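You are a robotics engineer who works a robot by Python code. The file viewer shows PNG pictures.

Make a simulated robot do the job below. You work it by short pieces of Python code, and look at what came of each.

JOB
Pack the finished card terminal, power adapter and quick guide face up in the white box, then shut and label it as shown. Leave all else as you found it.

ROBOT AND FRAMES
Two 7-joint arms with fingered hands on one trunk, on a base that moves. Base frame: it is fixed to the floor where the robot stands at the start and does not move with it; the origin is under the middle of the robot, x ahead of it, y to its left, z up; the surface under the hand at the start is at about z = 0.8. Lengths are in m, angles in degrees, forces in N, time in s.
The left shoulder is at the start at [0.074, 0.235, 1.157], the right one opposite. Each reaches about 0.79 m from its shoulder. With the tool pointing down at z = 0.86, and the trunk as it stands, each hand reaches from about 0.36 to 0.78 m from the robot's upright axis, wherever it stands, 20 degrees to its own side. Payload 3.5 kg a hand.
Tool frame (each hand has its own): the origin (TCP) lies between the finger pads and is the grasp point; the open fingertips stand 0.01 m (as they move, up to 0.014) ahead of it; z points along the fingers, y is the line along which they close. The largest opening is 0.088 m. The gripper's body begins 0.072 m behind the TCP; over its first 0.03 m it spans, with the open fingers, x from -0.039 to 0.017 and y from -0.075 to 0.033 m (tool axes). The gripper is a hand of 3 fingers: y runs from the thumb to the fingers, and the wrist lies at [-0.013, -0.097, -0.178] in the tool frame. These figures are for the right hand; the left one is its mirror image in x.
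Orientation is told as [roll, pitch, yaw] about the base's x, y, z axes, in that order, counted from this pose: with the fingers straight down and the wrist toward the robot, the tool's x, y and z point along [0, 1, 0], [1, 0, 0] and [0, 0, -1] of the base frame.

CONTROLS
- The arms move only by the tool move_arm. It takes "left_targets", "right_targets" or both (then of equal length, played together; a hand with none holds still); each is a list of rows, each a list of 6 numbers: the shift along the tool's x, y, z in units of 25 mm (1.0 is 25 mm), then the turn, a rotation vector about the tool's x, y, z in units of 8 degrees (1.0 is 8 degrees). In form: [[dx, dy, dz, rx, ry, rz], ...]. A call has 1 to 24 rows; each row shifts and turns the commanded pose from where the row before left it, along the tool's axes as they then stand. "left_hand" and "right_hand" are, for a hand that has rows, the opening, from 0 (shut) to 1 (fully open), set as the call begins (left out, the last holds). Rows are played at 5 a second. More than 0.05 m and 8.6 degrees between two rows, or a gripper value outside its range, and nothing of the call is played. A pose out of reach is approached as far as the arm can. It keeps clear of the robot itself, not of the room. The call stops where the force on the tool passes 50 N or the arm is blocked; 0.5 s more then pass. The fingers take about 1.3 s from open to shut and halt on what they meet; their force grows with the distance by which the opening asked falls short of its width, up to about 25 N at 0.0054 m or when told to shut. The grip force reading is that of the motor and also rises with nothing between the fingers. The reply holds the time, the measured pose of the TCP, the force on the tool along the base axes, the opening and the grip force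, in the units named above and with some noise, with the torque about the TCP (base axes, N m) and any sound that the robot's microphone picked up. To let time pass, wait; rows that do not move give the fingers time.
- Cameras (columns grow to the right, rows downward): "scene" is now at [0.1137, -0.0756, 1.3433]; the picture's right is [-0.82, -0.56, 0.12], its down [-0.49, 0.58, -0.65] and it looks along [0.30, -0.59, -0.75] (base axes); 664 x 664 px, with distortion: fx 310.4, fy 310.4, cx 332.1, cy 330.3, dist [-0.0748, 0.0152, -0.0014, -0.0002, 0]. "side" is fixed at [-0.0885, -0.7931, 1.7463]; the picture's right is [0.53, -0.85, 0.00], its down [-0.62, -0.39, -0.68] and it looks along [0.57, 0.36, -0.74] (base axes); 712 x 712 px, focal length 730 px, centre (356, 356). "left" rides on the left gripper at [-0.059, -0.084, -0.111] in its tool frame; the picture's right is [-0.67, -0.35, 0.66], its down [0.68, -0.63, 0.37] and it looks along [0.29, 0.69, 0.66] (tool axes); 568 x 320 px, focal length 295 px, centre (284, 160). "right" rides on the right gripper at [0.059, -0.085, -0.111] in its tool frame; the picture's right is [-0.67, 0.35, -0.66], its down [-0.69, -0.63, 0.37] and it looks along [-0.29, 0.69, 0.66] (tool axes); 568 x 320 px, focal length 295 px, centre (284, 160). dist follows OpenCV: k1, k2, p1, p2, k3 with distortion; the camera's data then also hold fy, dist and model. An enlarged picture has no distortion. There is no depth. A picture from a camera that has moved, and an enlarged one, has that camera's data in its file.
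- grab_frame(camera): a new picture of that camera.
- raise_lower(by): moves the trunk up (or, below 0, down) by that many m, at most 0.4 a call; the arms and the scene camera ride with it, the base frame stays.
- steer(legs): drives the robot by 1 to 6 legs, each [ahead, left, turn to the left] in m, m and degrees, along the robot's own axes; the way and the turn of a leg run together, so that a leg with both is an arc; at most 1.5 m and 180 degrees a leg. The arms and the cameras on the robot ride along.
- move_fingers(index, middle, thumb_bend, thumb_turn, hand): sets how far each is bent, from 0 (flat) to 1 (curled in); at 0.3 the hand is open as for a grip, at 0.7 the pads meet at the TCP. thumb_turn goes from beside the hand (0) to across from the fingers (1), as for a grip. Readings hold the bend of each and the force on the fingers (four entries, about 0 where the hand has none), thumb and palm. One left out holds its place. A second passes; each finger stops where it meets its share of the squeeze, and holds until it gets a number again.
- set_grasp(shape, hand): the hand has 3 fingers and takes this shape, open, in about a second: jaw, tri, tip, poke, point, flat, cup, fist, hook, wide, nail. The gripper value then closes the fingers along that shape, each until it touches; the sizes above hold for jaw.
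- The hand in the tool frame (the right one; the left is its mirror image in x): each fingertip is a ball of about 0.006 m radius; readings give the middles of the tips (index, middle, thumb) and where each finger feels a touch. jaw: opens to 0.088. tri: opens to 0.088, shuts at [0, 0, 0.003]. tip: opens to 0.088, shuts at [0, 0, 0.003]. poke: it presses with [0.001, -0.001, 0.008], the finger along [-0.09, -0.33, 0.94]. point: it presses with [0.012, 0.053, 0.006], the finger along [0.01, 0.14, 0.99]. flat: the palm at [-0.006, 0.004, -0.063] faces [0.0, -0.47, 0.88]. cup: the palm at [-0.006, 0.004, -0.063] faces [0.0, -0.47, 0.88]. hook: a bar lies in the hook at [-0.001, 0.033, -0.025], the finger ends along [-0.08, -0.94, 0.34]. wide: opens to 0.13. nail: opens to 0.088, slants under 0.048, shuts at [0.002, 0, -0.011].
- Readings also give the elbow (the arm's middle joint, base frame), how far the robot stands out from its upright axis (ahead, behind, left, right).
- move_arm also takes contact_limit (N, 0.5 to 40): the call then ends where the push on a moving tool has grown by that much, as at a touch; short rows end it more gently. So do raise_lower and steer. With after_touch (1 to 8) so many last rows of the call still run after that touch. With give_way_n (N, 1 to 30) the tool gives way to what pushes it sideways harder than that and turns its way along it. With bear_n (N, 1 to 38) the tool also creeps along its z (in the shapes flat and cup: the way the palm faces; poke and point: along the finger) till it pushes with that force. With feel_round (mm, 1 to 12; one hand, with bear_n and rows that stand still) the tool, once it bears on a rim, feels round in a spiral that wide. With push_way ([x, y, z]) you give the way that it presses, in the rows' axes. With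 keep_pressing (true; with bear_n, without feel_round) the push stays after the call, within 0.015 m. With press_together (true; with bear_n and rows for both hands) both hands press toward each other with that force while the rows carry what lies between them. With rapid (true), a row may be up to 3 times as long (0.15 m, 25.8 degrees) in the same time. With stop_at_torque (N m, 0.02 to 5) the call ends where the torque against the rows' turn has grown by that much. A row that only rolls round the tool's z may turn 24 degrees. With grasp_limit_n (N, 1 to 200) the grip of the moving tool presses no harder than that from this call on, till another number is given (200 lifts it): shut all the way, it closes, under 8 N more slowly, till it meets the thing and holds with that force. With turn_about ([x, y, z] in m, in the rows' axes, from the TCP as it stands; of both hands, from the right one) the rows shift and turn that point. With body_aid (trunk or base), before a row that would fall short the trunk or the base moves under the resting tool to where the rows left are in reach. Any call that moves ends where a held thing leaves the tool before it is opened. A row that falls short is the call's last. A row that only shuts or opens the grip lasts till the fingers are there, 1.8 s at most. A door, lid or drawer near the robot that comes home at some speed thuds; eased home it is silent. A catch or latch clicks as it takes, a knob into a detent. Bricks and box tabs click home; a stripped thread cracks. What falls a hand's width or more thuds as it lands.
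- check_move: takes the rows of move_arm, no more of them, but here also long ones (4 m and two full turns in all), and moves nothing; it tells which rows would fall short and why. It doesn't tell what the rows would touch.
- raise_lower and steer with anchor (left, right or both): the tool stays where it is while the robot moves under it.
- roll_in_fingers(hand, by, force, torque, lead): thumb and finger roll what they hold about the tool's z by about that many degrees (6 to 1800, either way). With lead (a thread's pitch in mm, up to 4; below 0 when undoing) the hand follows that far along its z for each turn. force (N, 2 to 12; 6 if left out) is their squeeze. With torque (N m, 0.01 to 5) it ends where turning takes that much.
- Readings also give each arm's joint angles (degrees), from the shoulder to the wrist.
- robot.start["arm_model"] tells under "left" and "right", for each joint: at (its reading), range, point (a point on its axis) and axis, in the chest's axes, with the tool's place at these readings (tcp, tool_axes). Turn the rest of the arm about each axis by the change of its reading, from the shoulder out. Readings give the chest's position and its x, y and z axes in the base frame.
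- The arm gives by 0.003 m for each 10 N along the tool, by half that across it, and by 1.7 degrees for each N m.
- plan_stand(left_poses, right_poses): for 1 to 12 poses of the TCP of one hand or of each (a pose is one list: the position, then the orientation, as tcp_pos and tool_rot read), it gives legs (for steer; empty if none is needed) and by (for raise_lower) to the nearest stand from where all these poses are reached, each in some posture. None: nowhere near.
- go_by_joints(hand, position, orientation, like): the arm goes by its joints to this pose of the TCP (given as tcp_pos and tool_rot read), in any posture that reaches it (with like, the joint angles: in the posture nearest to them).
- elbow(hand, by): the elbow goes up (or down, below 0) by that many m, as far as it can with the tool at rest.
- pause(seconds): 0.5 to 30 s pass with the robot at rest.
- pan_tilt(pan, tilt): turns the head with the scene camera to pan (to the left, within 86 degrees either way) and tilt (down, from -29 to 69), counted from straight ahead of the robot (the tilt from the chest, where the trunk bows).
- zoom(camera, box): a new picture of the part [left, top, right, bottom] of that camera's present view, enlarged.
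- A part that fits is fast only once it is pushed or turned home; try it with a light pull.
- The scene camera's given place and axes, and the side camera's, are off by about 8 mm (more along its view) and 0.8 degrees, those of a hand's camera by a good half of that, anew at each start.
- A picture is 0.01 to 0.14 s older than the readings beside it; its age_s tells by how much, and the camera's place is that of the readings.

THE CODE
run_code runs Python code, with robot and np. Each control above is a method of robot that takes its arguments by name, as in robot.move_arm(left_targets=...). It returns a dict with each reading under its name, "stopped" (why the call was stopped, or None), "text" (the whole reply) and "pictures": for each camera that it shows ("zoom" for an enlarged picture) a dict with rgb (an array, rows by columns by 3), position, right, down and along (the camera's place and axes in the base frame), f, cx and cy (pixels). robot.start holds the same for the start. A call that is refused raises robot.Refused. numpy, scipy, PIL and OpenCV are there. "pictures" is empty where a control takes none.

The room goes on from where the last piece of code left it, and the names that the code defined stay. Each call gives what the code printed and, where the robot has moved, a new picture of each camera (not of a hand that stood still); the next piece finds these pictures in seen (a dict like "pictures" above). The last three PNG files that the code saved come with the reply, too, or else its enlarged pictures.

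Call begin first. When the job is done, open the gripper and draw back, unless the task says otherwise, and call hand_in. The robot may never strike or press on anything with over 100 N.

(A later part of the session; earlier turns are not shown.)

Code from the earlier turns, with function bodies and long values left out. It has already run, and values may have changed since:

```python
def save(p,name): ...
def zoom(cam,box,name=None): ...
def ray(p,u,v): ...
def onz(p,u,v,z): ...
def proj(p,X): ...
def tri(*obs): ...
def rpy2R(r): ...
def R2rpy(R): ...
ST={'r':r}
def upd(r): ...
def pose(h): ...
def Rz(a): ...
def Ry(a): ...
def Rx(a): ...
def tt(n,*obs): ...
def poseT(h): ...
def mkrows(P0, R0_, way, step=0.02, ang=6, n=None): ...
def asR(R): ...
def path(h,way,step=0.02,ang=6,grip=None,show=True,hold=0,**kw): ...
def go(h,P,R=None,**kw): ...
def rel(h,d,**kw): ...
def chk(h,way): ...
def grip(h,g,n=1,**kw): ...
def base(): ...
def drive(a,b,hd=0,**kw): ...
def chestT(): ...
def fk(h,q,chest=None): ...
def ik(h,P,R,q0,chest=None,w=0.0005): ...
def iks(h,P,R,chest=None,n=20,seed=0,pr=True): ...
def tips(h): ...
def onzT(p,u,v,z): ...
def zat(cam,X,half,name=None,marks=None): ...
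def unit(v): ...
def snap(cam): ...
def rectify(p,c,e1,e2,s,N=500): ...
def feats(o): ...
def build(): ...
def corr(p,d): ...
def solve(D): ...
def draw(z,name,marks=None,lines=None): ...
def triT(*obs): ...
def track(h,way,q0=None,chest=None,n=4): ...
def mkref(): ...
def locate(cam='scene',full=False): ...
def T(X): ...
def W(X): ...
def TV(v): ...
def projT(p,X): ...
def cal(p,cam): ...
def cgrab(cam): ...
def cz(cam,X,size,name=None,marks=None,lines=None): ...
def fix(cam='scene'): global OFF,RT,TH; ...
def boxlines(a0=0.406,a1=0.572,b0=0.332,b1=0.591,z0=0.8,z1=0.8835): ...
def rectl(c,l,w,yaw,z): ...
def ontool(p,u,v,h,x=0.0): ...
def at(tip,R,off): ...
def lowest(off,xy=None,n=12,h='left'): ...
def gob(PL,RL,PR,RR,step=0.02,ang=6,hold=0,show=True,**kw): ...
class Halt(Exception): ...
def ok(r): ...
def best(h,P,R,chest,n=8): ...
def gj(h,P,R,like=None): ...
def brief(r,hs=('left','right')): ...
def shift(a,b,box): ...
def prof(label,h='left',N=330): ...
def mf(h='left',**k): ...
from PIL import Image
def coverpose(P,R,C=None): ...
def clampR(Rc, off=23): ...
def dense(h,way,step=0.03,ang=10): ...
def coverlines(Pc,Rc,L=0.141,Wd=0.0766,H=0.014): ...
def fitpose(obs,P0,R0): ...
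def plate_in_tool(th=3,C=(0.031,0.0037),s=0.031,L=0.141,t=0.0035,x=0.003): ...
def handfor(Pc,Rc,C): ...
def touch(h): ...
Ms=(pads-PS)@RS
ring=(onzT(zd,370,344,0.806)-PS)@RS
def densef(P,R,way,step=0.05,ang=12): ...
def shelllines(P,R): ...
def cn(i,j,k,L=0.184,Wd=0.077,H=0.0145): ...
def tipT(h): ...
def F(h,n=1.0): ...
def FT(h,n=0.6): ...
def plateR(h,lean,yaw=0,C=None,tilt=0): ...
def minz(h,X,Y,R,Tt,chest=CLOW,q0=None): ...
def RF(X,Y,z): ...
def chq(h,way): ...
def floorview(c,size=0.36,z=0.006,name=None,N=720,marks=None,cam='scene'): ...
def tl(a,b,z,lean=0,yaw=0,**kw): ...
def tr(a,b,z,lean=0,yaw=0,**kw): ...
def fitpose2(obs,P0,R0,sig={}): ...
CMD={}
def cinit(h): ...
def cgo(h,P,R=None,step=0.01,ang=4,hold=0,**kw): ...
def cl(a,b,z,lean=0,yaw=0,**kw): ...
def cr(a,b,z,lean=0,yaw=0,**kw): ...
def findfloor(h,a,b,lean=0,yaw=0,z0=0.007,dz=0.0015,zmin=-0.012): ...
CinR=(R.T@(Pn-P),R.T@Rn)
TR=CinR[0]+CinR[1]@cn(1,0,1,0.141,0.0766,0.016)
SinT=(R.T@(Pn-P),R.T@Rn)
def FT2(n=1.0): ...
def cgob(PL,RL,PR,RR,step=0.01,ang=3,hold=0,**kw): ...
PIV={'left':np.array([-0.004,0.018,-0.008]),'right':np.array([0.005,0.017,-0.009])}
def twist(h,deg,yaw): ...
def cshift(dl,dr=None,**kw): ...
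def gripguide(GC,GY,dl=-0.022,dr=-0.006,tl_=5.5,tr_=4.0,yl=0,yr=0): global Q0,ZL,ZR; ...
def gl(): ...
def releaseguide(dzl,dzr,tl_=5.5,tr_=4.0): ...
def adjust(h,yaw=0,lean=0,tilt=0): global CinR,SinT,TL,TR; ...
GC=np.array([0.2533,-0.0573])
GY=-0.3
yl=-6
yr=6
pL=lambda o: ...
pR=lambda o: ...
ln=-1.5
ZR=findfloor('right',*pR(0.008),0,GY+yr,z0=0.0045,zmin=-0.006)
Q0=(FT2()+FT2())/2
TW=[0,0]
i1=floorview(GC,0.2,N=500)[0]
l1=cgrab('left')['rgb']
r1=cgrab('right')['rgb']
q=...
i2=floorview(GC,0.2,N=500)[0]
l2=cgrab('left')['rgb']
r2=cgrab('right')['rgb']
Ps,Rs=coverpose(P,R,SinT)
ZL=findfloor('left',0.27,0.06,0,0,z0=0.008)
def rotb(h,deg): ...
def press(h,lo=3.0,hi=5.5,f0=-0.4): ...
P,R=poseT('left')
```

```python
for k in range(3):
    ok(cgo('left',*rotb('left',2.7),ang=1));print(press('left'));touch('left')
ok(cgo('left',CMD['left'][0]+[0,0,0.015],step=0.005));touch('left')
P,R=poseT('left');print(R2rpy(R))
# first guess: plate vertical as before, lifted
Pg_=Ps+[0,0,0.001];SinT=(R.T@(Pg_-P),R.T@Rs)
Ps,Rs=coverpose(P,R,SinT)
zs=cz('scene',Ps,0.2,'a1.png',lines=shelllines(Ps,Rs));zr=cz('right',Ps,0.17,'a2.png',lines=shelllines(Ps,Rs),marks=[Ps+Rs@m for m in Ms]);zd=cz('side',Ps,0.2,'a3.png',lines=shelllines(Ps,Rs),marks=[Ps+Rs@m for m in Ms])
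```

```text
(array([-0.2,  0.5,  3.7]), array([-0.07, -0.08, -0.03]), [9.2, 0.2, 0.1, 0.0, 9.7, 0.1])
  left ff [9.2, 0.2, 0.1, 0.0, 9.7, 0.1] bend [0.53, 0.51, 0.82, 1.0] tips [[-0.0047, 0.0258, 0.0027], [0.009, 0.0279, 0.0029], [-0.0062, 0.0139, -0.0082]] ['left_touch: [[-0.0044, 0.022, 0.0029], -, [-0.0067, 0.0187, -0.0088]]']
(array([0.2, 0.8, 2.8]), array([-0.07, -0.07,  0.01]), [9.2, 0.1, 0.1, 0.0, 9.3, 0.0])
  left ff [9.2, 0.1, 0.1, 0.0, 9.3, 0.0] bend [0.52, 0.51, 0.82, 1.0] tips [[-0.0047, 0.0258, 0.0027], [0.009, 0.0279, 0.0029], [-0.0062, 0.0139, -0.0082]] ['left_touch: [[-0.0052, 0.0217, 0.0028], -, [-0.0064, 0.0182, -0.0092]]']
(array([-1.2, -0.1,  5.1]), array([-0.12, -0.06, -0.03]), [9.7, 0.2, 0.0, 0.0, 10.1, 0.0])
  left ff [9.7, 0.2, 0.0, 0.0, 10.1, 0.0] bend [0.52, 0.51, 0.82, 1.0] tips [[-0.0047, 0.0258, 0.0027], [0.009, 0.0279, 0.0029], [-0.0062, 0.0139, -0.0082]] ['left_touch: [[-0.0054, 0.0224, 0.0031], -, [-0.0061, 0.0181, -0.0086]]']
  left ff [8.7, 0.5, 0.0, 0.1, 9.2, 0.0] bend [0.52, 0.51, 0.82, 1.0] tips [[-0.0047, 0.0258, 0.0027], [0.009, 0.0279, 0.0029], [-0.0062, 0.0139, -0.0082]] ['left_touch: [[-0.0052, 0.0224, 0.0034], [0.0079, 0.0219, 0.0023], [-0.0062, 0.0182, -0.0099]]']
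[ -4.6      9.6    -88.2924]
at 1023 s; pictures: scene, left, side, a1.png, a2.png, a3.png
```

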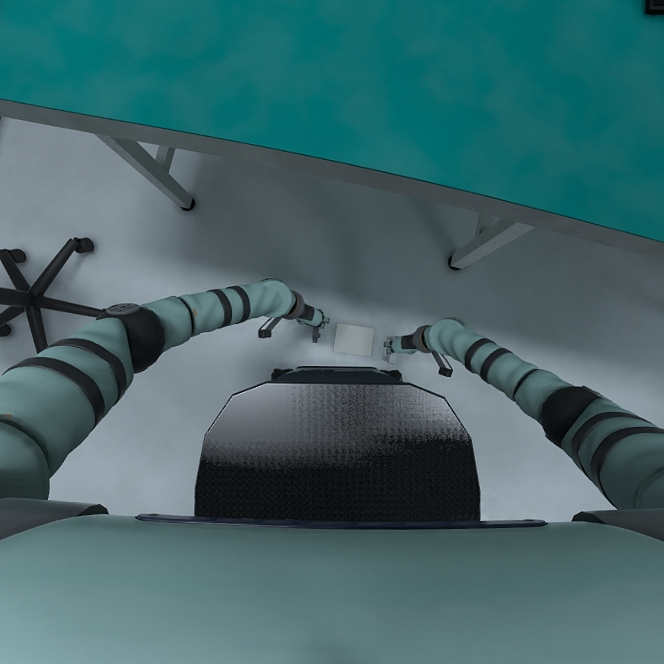

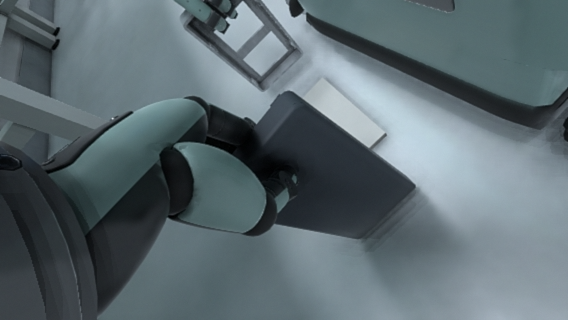

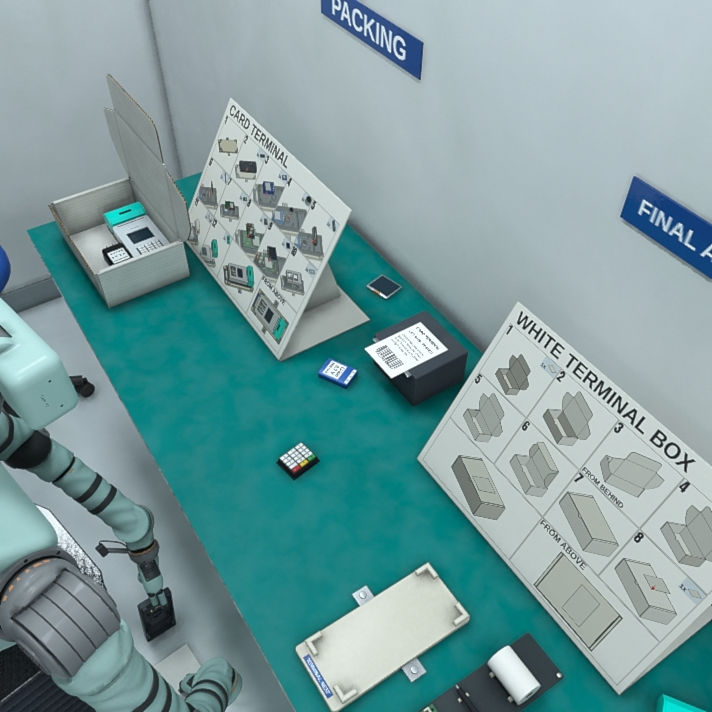

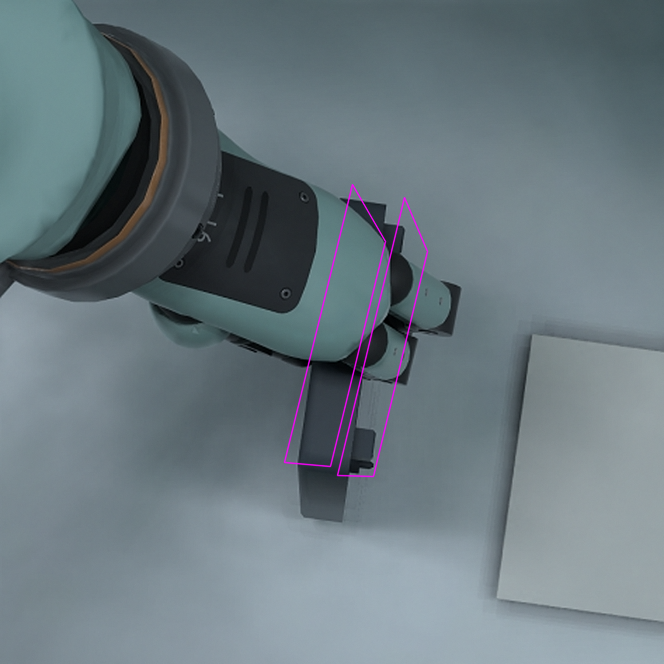

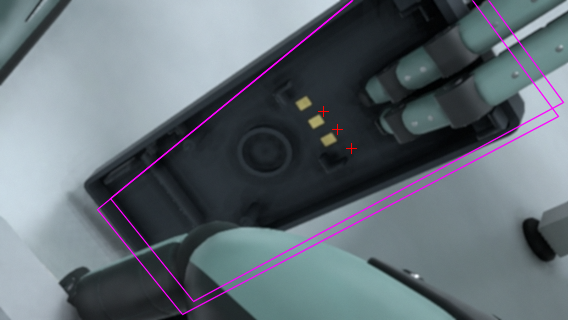

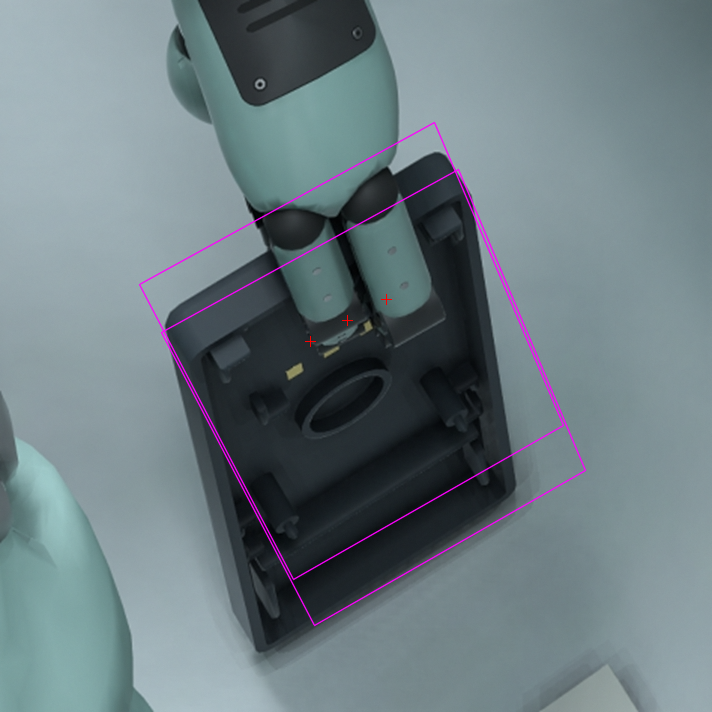

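```python
obs=[(zr,Ms[i],u) for i,u in enumerate([(328,140),(316,121),(304,104)])]+[(zr,ring,(264,151)),(zr,cn(1,1,1),(80,187))]
obs+=[(zs,cn(*m),np.array(u)+[9,0]) for m,u in [((-1,-1,1),(387,203)),((1,1,0),(299,517)),((1,1,1),(343,523)),((-1,1,1),(350,476))]]
obs+=[(zd,cn(*m),u) for m,u in [((-1,1,0),(161,311)),((-1,-1,0),(446,146)),((1,1,1),(258,659)),((1,-1,1),(522,493))]]+[(zd,Ms[2],(294,371)),(zd,ring,(343,396))]
Ps1,Rs1=fitpose2(obs,Ps,Rs,{0:1.5,1:1.5,2:5});P,R=poseT('left');SinT=(R.T@(Ps1-P),R.T@Rs1);TL=SinT[0]+SinT[1]@cn(1,0,1);print(TL,Rs1.round(3),tipT('left'))
print([( (np.array(t)-SinT[0])@SinT[1]).round(4) for t in ST['r']['left_fingertips']],R2rpy(plateR('left',0,0,SinT)))
ZL=findfloor('left',0.265,0.06,0,0,z0=0.006);print(press('left'))
for k in range(4):
    ok(cgo('left',*rotb('left',2.5),ang=1));print(press('left'))
for k in range(1):
    ok(cgo('left',*rotb('left',-3.5),ang=1));print(press('left',1.5,4))
ok(cgo('left',CMD['left'][0]+[0,0,0.015],step=0.005));touch('left')
P,R=poseT('left');print(R2rpy(R))
Rs=plateR('left',0,0,(None,np.eye(3)));Ps=np.array([0.265,0.06,0.015])-Rs@cn(1,0,1)
zs=cz('scene',Ps,0.2,'a1.png',lines=shelllines(Ps,Rs));zr=cz('right',Ps,0.17,'a2.png',lines=shelllines(Ps,Rs),marks=[Ps+Rs@m for m in Ms]);zd=cz('side',Ps,0.2,'a3.png',lines=shelllines(Ps,Rs),marks=[Ps+Rs@m for m in Ms])
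```

```text
res mm [ 0.4  0.6 -0.   0.7 -0.4  0.2  0.9 -0.1 -1.  -1.6  0.6 -0.9 -0.   0.1 -0.3  0.2 -0.5  0.5 -1.3  1.  -0.9 -0.8  0.2 -0.1  0.1 -0.2  0.9 -0.5  0.6
  0.6] cam off [ 0.3 -0.4  0.4 -0.2  3.1  1.8]
[-0.0059  0.0518  0.1464] [[-0.089 -0.992 -0.09 ]
 [ 0.048 -0.095  0.994]
 [-0.995  0.085  0.056]] [0.2507 0.0684 0.016 ]
[array([-0.0538, -0.0005, -0.0054]), array([-0.0534, -0.014 , -0.0081]), array([-0.066 ,  0.0006,  0.0053])] [  0.4769   6.6816 -92.8814]
0.006 [0.2629 0.0612 0.0062] [ 0.07 -0.02 -0.15] 9.1
0.0045 [0.2639 0.0606 0.0054] [0.16 0.24 0.65] 9.3
0.003 [0.2639 0.0617 0.003 ] [ 0.02 -0.16 -0.25] 9.1
0.0015 [0.2645 0.0609 0.003 ] [0.02 0.07 1.05] 9.2
0.0 [0.2624 0.0597 0.0019] [0.61 0.46 6.15] 10.5
(array([-0.7, -0.9,  4.5]), array([-0.12,  0.02,  0.01]), [9.9, 0.4, 0.0, 0.1, 10.4, 0.0])
(array([1.6, 0.6, 4. ]), array([-0.08,  0.02,  0.01]), [9.8, 0.3, 0.0, 0.0, 10.1, 0.0])
(array([-0.1,  0. ,  3.1]), array([-0.07, -0.09,  0.  ]), [9.8, 0.4, 0.0, 0.0, 9.8, 0.0])
(array([-0.8, -0.6,  4.3]), array([-0.09, -0.09, -0.01]), [9.9, 0.3, 0.0, 0.1, 10.0, 0.0])
(array([ 0.9, -0.3,  3.1]), array([-0.06, -0.08,  0.03]), [9.6, 0.3, 0.0, 0.0, 9.8, 0.0])
(array([-0.8,  0.2,  2.5]), array([-0.05,  0.03, -0.01]), [9.4, 0.3, 0.0, 0.0, 10.0, 0.0])
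  left ff [8.6, 0.5, 0.0, 0.0, 9.1, 0.0] bend [0.52, 0.51, 0.82, 1.0] tips [[-0.0047, 0.0258, 0.0027], [0.009, 0.0279, 0.0029], [-0.0062, 0.0145, -0.0079]] ['left_touch: [[-0.0051, 0.024, 0.003], [0.0077, 0.0217, 0.003], [-0.006, 0.0176, -0.0099]]']
[ -6.1      6.3    -93.6924]
at 1048 s; pictures: scene, left, side, a1.png, a2.png, a3.png
```

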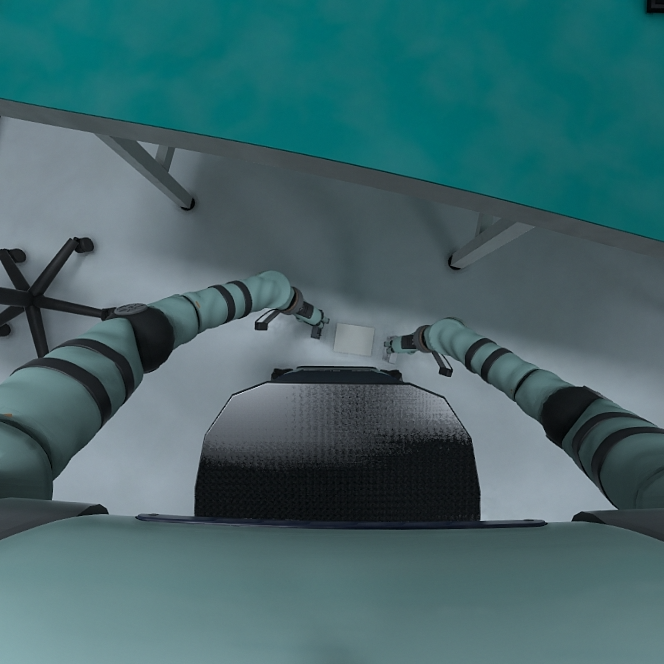

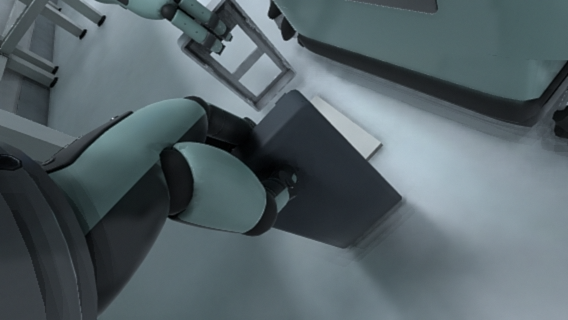

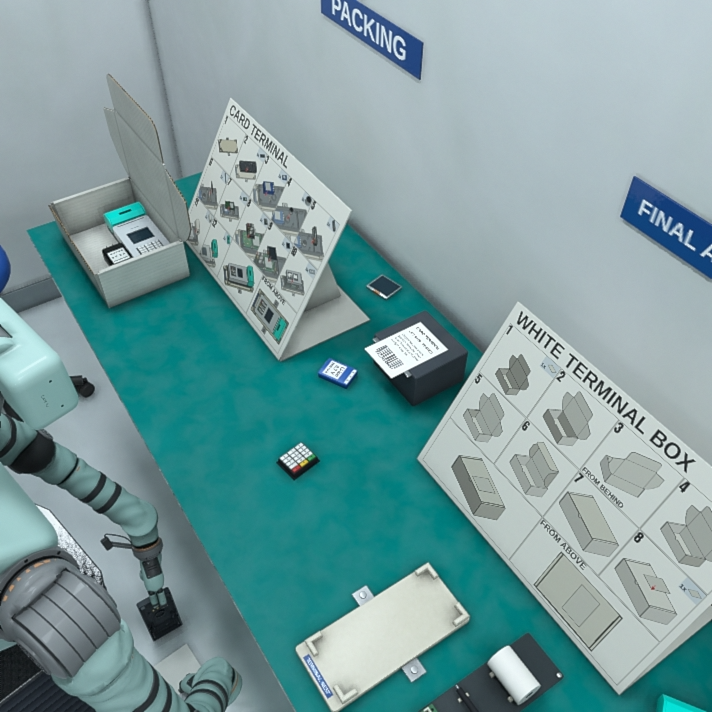

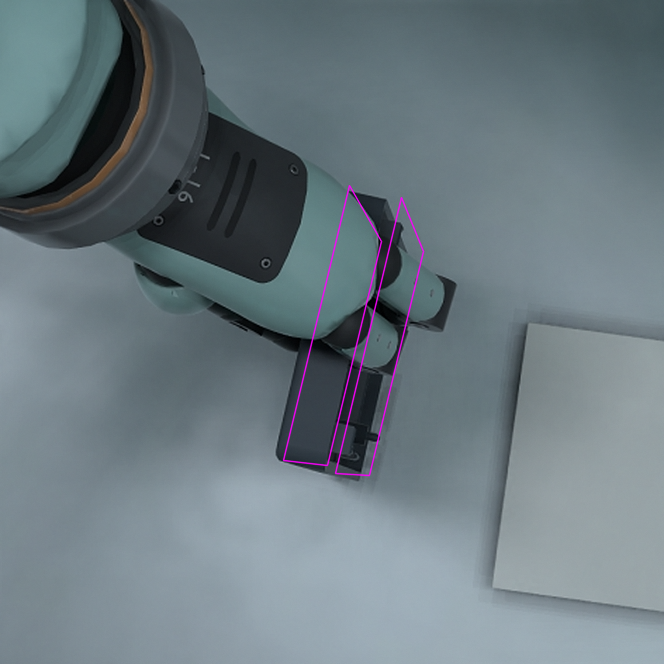

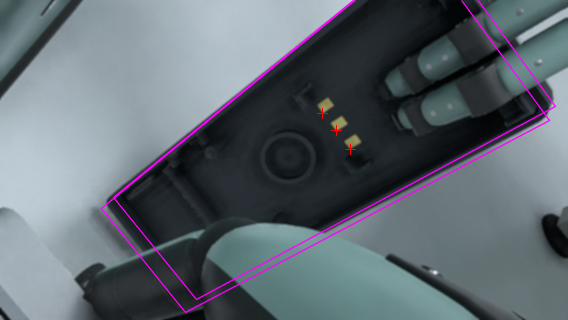

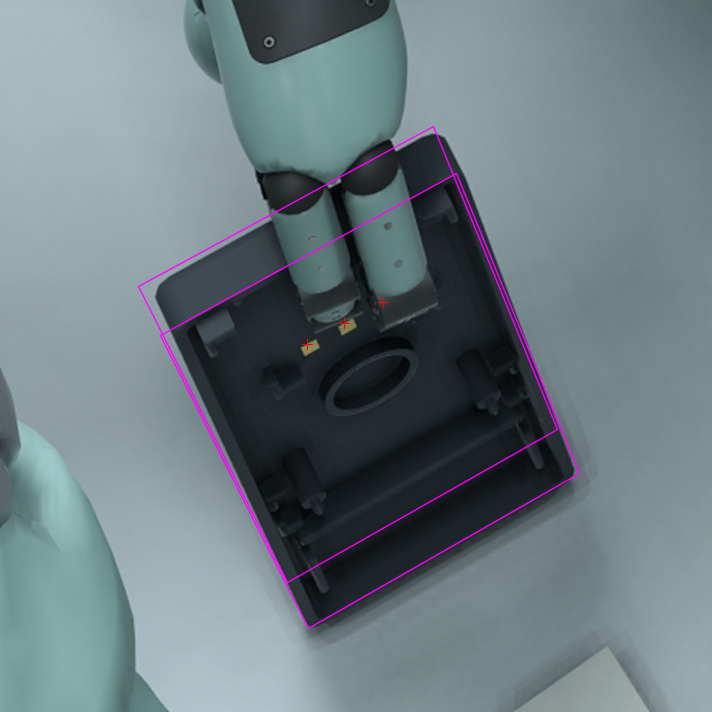

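```python
obs=[(zr,Ms[i],u) for i,u in enumerate([(352,141),(339,123),(325,105)])]+[(zr,ring,(288,157)),(zr,cn(1,1,1),(103,204))]
obs+=[(zs,cn(*m),np.array(u)+[9,0]) for m,u in [((-1,-1,1),(388,199)),((-1,1,0),(274,461)),((1,1,1),(360,481)),((-1,1,1),(327,470))]]
obs+=[(zd,cn(*m),u) for m,u in [((-1,1,0),(151,285)),((-1,-1,0),(443,126)),((1,1,1),(312,632)),((1,-1,1),(582,474))]]+[(zd,Ms[2],(310,347)),(zd,Ms[1],(347,326)),(zd,ring,(369,376))]
Ps1,Rs1=fitpose2(obs,Ps,Rs,{0:1.5,1:1.5,2:5});P,R=poseT('left');SinT=(R.T@(Ps1-P),R.T@Rs1);TL=SinT[0]+SinT[1]@cn(1,0,1);print(TL,Rs1.round(3),tipT('left'),R2rpy(plateR('left',0,0,SinT)))
cl(0.24,0.045,0.025,0,5);cr(0.225,-0.135,0.025,0,5)
r=upd(robot.steer(legs=[[0.02,0.008,0]]));ok(r);print(base());cinit('left');cinit('right')
GC=np.array([0.2513,-0.0466]);GY=5.6
ax=Rz(GY)[:2,0];ay=Rz(GY)[:2,1];dl=dr=-0.002
pL=lambda o:GC+ax*dl+ay*(0.06+o);pR=lambda o:GC+ax*dr-ay*(0.06+o)
cl(*pL(0.012),0.02,0,GY);cr(*pR(0.012),0.018,0,GY)
for h,C,Tt,p,l_ in [('left',SinT,TL,pL(-0.02),-8),('right',CinR,TR,pR(-0.012),-6)]:
    Rq=plateR(h,l_,GY,C);print(chq(h,[(at(np.r_[p,0.003],Rq,Tt),Rq)]))
im,toT,toP=floorview(GC,0.2,N=600,name='a1.png',marks=[tipT('left'),tipT('right')])
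P,R=poseT('left');Ps,Rs=coverpose(P,R,SinT);zs=cz('scene',Ps,0.2,'a2.png',lines=shelllines(Ps,Rs))
P,R=poseT('right');Pc,Rc=coverpose(P,R,CinR);zs=cz('scene',Pc,0.2,'a3.png',lines=coverlines(Pc,Rc))
```

```text
res mm [ 0.5  0.8 -0.1  0.4 -0.1  0.5  0.5 -0.4 -1.1 -1.4  0.2 -0.8 -0.1  0.3 -0.2 -0.3 -0.2  1.  -1.4  0.8 -0.8 -0.3 -0.1  0.  -0.1  0.2  0.9 -0.3  0.9
 -0.3  0.3 -0. ] cam off [ 0.2 -0.5  0.5 -0.3  3.7  1.2]
[0.0121 0.0502 0.1461] [[-0.008 -1.    -0.015]
 [ 0.    -0.015  1.   ]
 [-1.     0.008  0.001]] [0.2629 0.0607 0.017 ] [ -5.6446   6.3006 -94.5177]
(array([-0.047 , -0.0494]), np.float64(13.007597238322866))
every row is in reach
every row is in reach
at 1053 s; pictures: scene, right, left, side, a1.png, a2.png, a3.png
```

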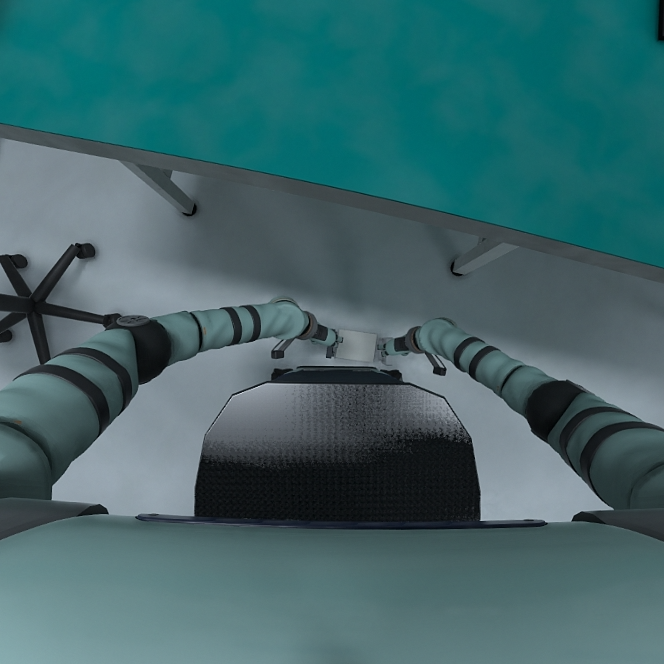

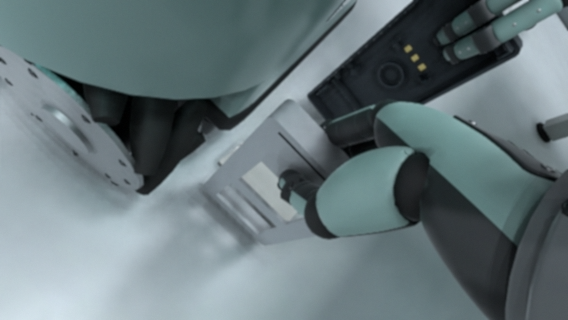

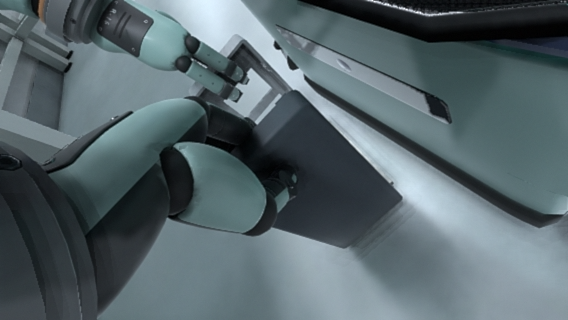

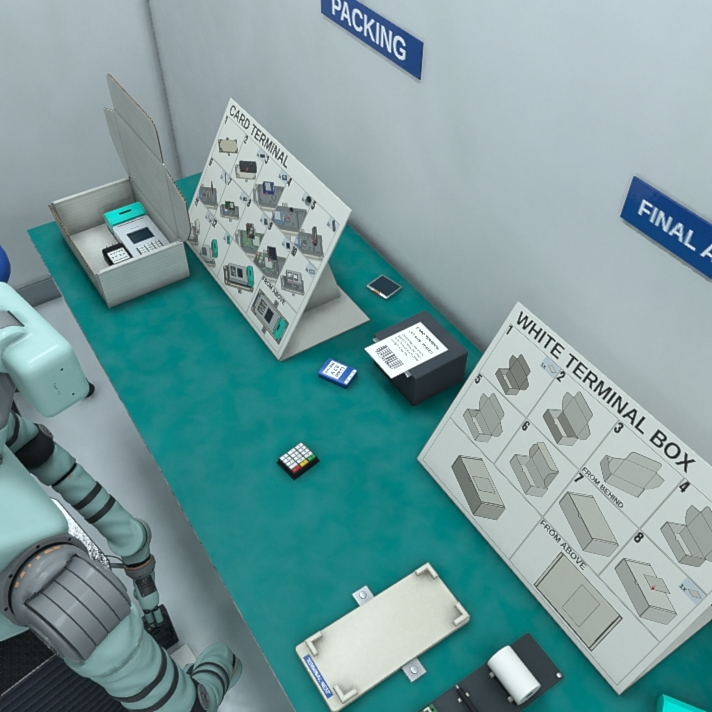

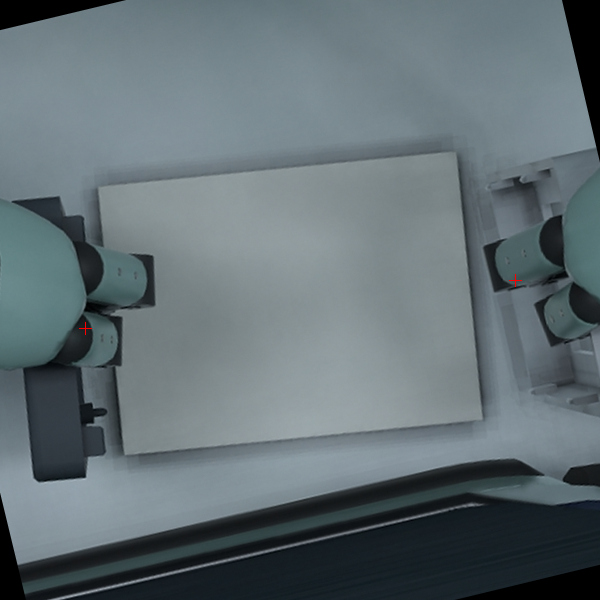

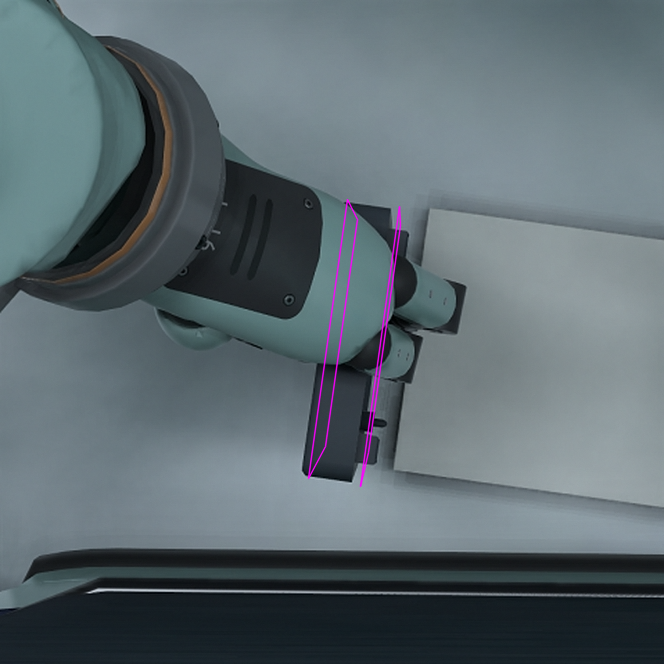

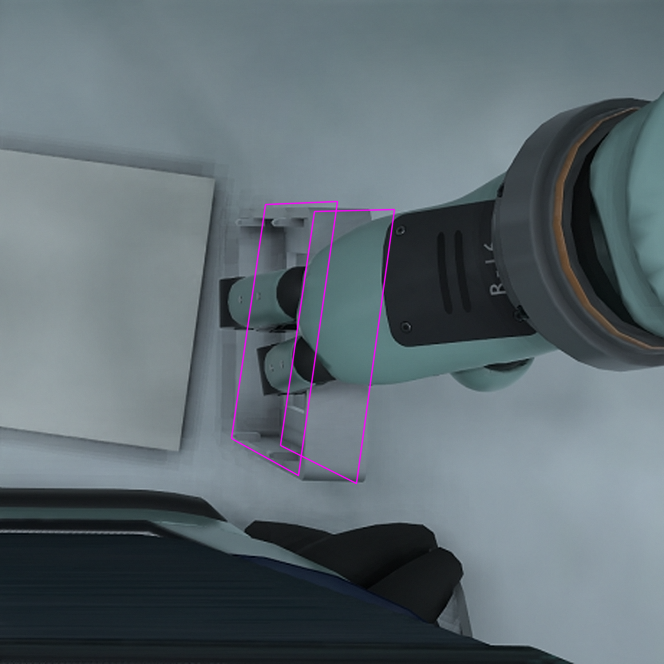

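```python
import inspect
print(GC,GY,ax,ay,dl,dr)
print(tipT('left'),tipT('right'))
```

```text
[ 0.2513 -0.0466] 5.6 [0.9952 0.0976] [-0.0976  0.9952] -0.002 -0.002
[0.242  0.0251 0.0196] [ 0.2579 -0.1184  0.0173]
at 1053 s; pictures: none, as the robot has not moved
```

```python
def look(n='a'):
    PS,RS=coverpose(*poseT('left'),SinT);PC,RC=coverpose(*poseT('right'),CinR)
    L=shelllines(PS,RS)+coverlines(PC,RC,H=0.016)
    g=[np.r_[GC+ax*i*0.045+ay*j*0.06,0.006] for i,j in [(-1,-1),(1,-1),(1,1),(-1,1),(-1,-1)]]
    L=L+[g]
    cz('scene',np.r_[GC,0.03],0.3,'s.png',lines=L)
    for h in ('left','right'):
        p=cgrab(h);draw(p,f'{h}.png',lines=L) if False else None
    return L
L=look()
print(FT2())
```

```text
[[ 0.6653 -0.2394 -1.2     0.0128 -0.0271 -0.03    9.2   ]
 [-0.1384 -0.1757 -0.2    -0.0133  0.0048  0.01    9.8   ]]
at 1054 s; pictures: scene, side, s.png
```

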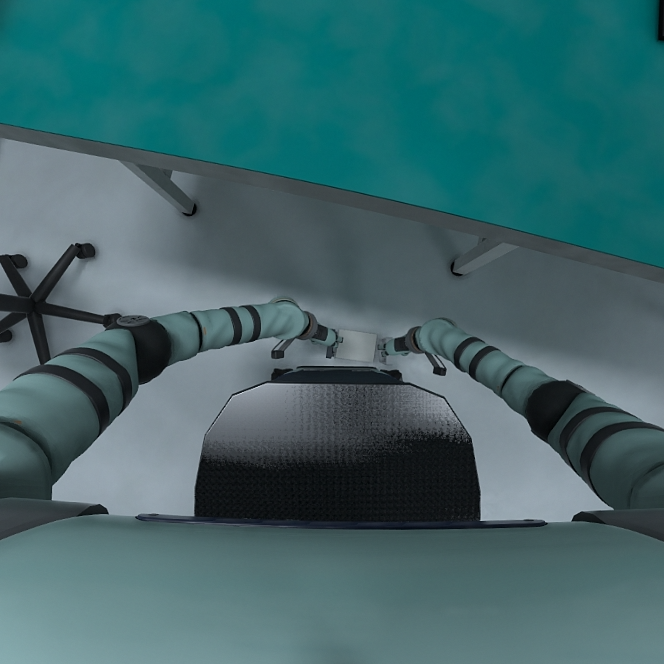

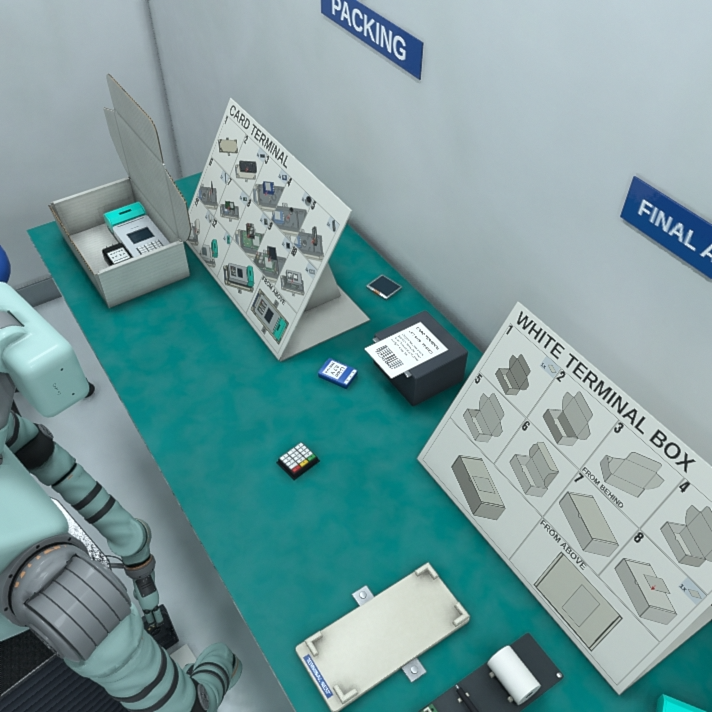

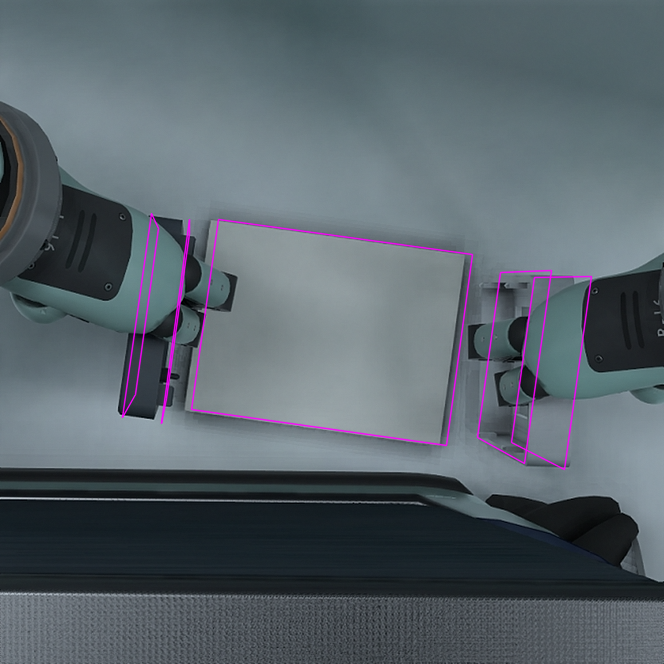

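```python
adjust('right',+5,-1)
cr(*pR(0.012),0.018,0,GY)
def look2(size=0.2):
    PS,RS=coverpose(*poseT('left'),SinT);PC,RC=coverpose(*poseT('right'),CinR)
    L=shelllines(PS,RS)+coverlines(PC,RC,H=0.016)
    g=[np.r_[GC+ax*i*0.045+ay*j*0.06,0.006] for i,j in [(-1,-1),(1,-1),(1,1),(-1,1),(-1,-1)]]
    L=L+[g]
    cz('scene',np.r_[GC,0.03],0.26,'s.png',lines=L)
    cz('left',np.r_[GC,0.01],size,'l.png',lines=L)
    cz('right',np.r_[GC,0.01],size,'r.png',lines=L)
look2()
print(tipT('left'),tipT('right'))
```

```text
[0.2416 0.0252 0.0195] [ 0.2558 -0.1182  0.0172]
at 1055 s; pictures: scene, right, side, s.png, l.png, r.png
```

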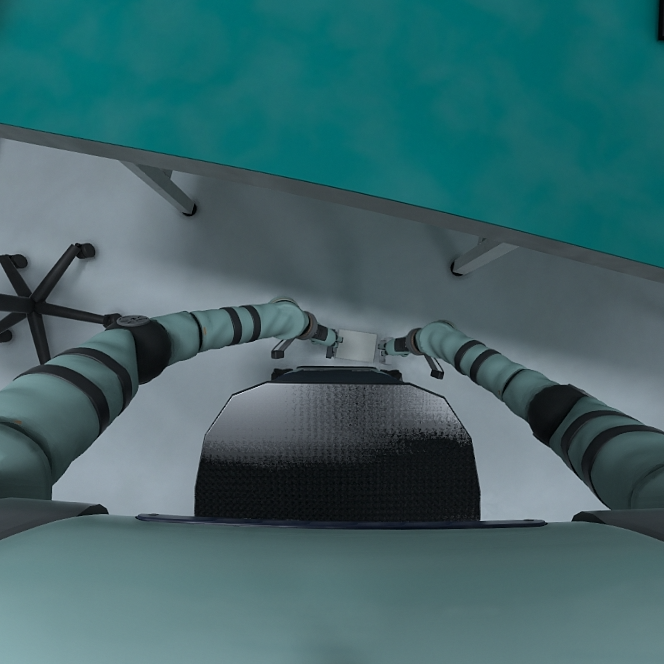

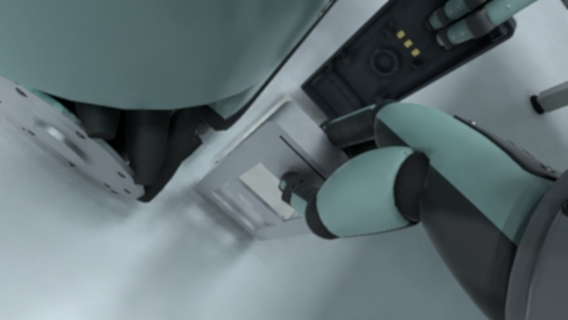

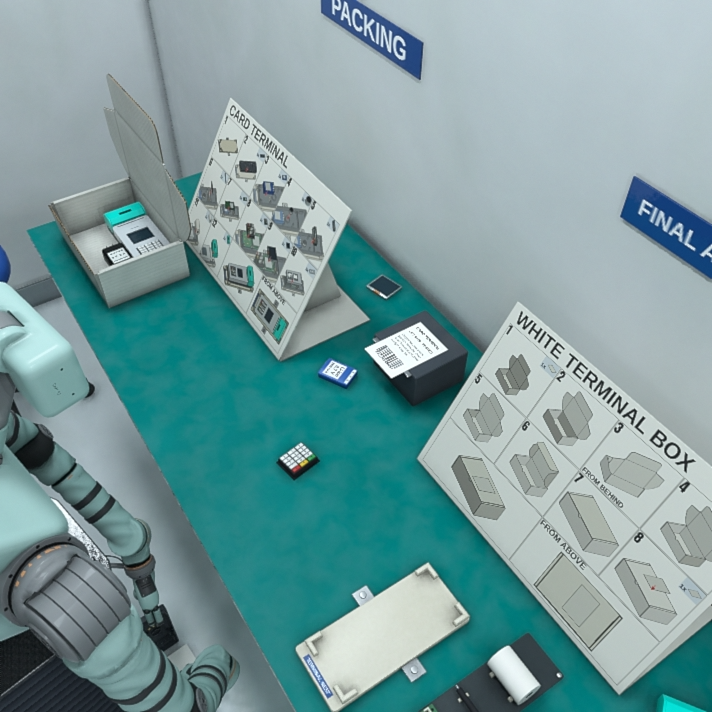

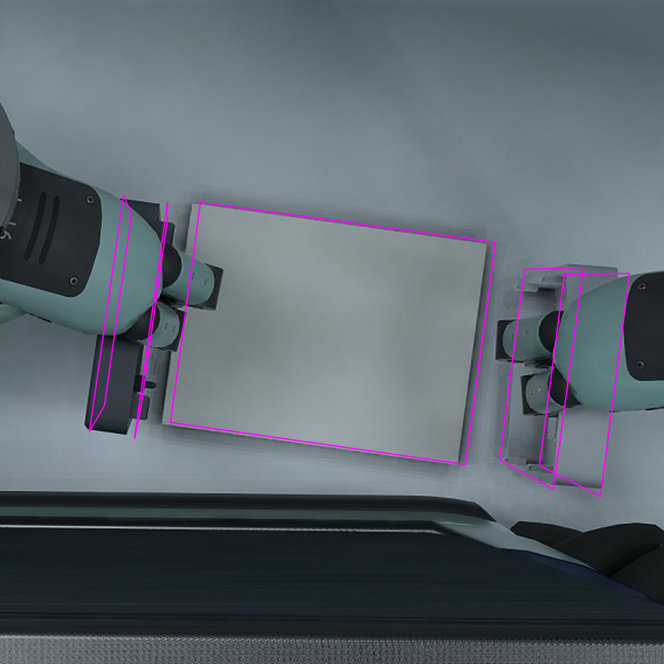

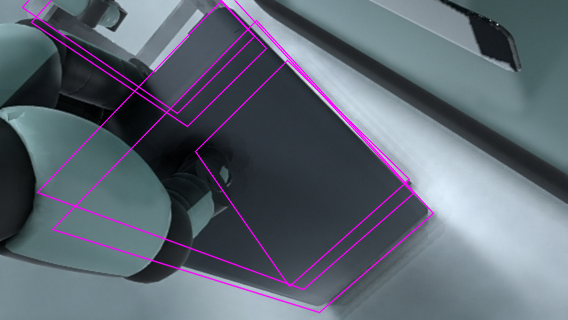

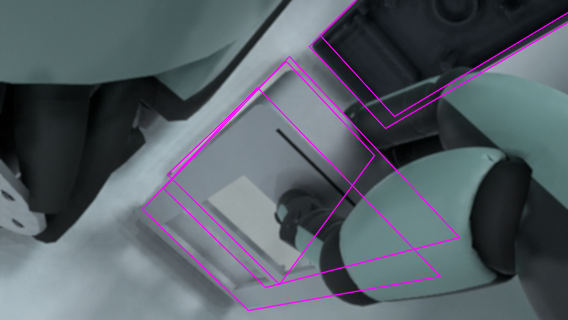

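```python
zL=findfloor('left',*pL(0.008),0,GY,z0=0.007,dz=0.001)
cl(*pL(0.008),zL+0.001,0,GY)
zR=findfloor('right',*pR(0.008),0,GY,z0=0.007,dz=0.001)
cr(*pR(0.008),zR+0.001,0,GY)
print(zL,zR)
Q0=np.mean([FT2() for i in range(3)],0);print(Q0.round(3))
look2()
```

```text
0.007 [0.2421 0.0207 0.0043] [0.68 0.32 0.85] 9.2
0.006 [0.2426 0.0198 0.0056] [ 0.48 -0.44  0.15] 9.2
0.005 [0.2424 0.0187 0.0049] [ 0.8  -0.4   0.55] 9.2
0.004 [0.2429 0.0192 0.0053] [ 0.16 -0.92 -0.15] 9.1
0.003 [0.2429 0.0213 0.0033] [-0.08  0.52  0.45] 9.2
0.002 [0.243  0.0207 0.0011] [0.36 0.06 2.25] 9.5
0.007 [ 0.2552 -0.1141  0.0059] [-0.77 -0.47 -0.45] 9.7
0.006 [ 0.2552 -0.114   0.0059] [-0.13  0.05 -0.65] 9.6
0.005 [ 0.2548 -0.1142  0.0035] [-0.91 -0.65 -0.15] 9.5
0.004 [ 0.2551 -0.1143  0.0023] [-0.31 -0.04  0.45] 9.6
0.003 [ 0.255  -0.1142  0.0023] [-1.56 -1.62  0.45] 9.6
0.002 [ 0.2552 -0.1136  0.0029] [-2.61 -0.79  3.55] 10.2
0.00275 0.0031833333333333323
[[-0.009 -0.373 -0.567  0.006  0.003 -0.003  9.2  ]
 [-0.266  0.096 -0.9   -0.011 -0.016  0.     9.7  ]]
at 1075 s; pictures: scene, right, left, side, s.png, l.png, r.png
```

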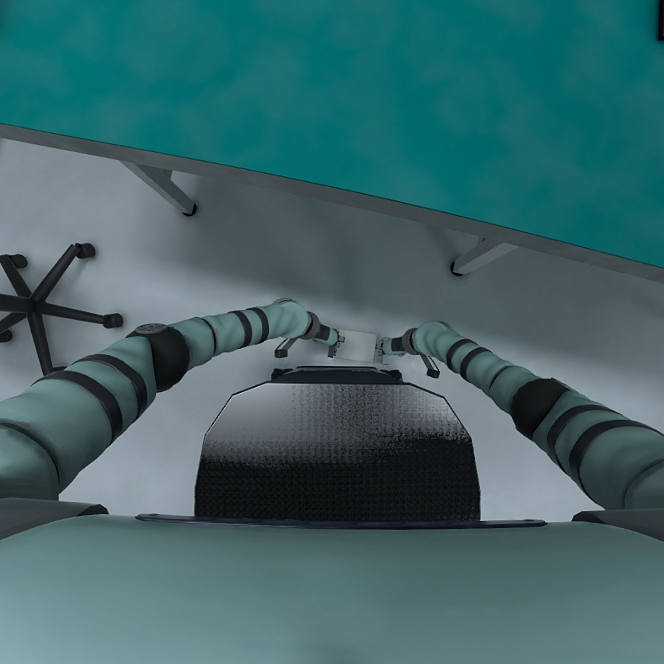

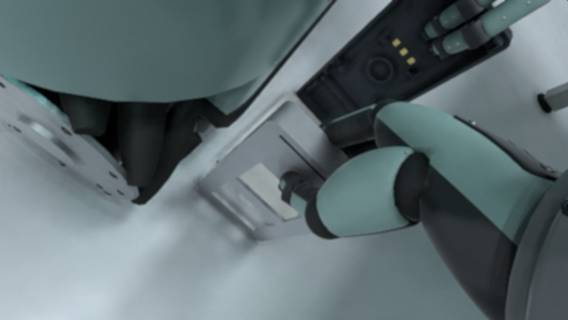

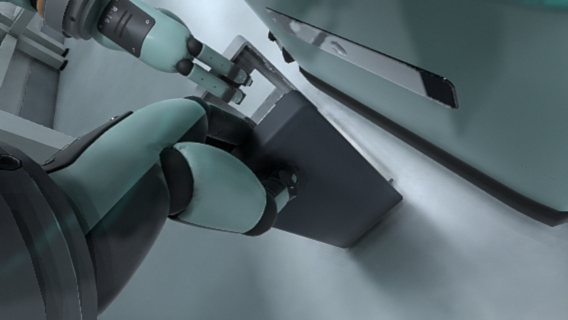

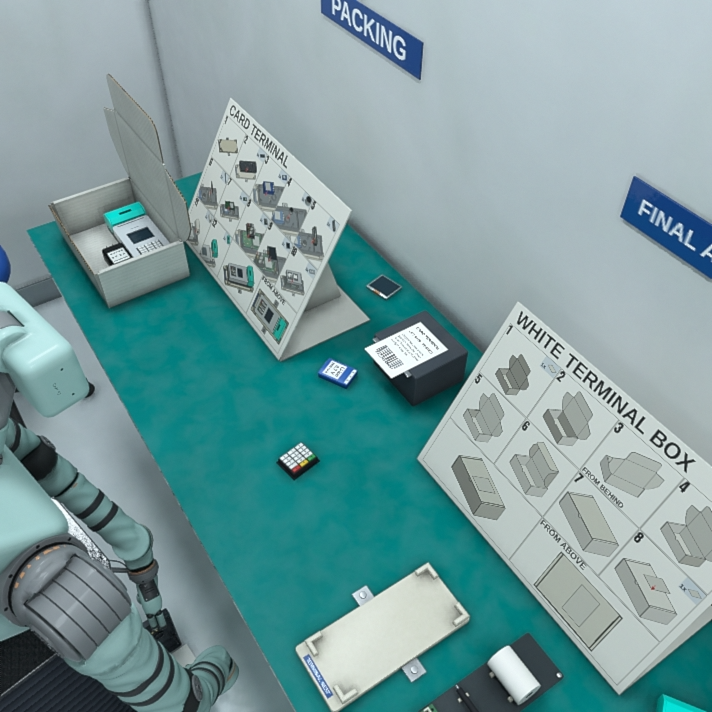

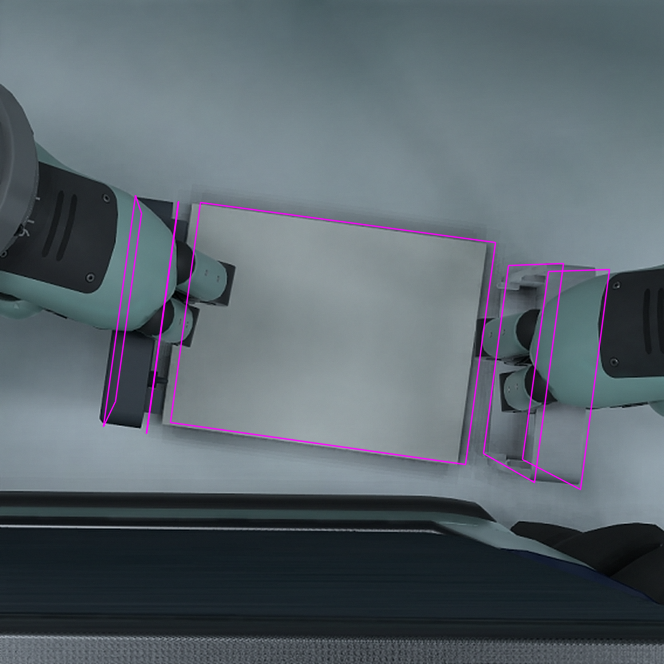

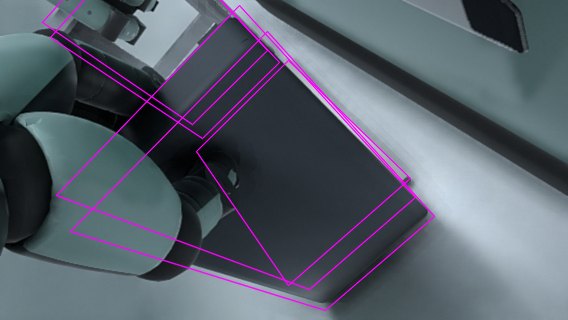

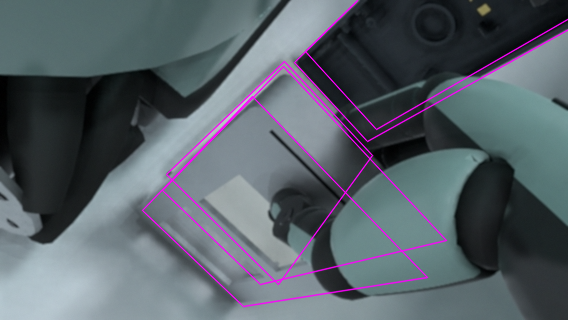

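```python
im,toT,toP=floorview(GC+[0,0.003],size=0.2,z=0.003,name='f.png',N=1000)
cz('scene',np.r_[pL(0),0.003],0.13,'sl.png');cz('scene',np.r_[pR(0),0.003],0.13,'sr.png');0
```

```text
at 1075 s; pictures: f.png, sl.png, sr.png
```

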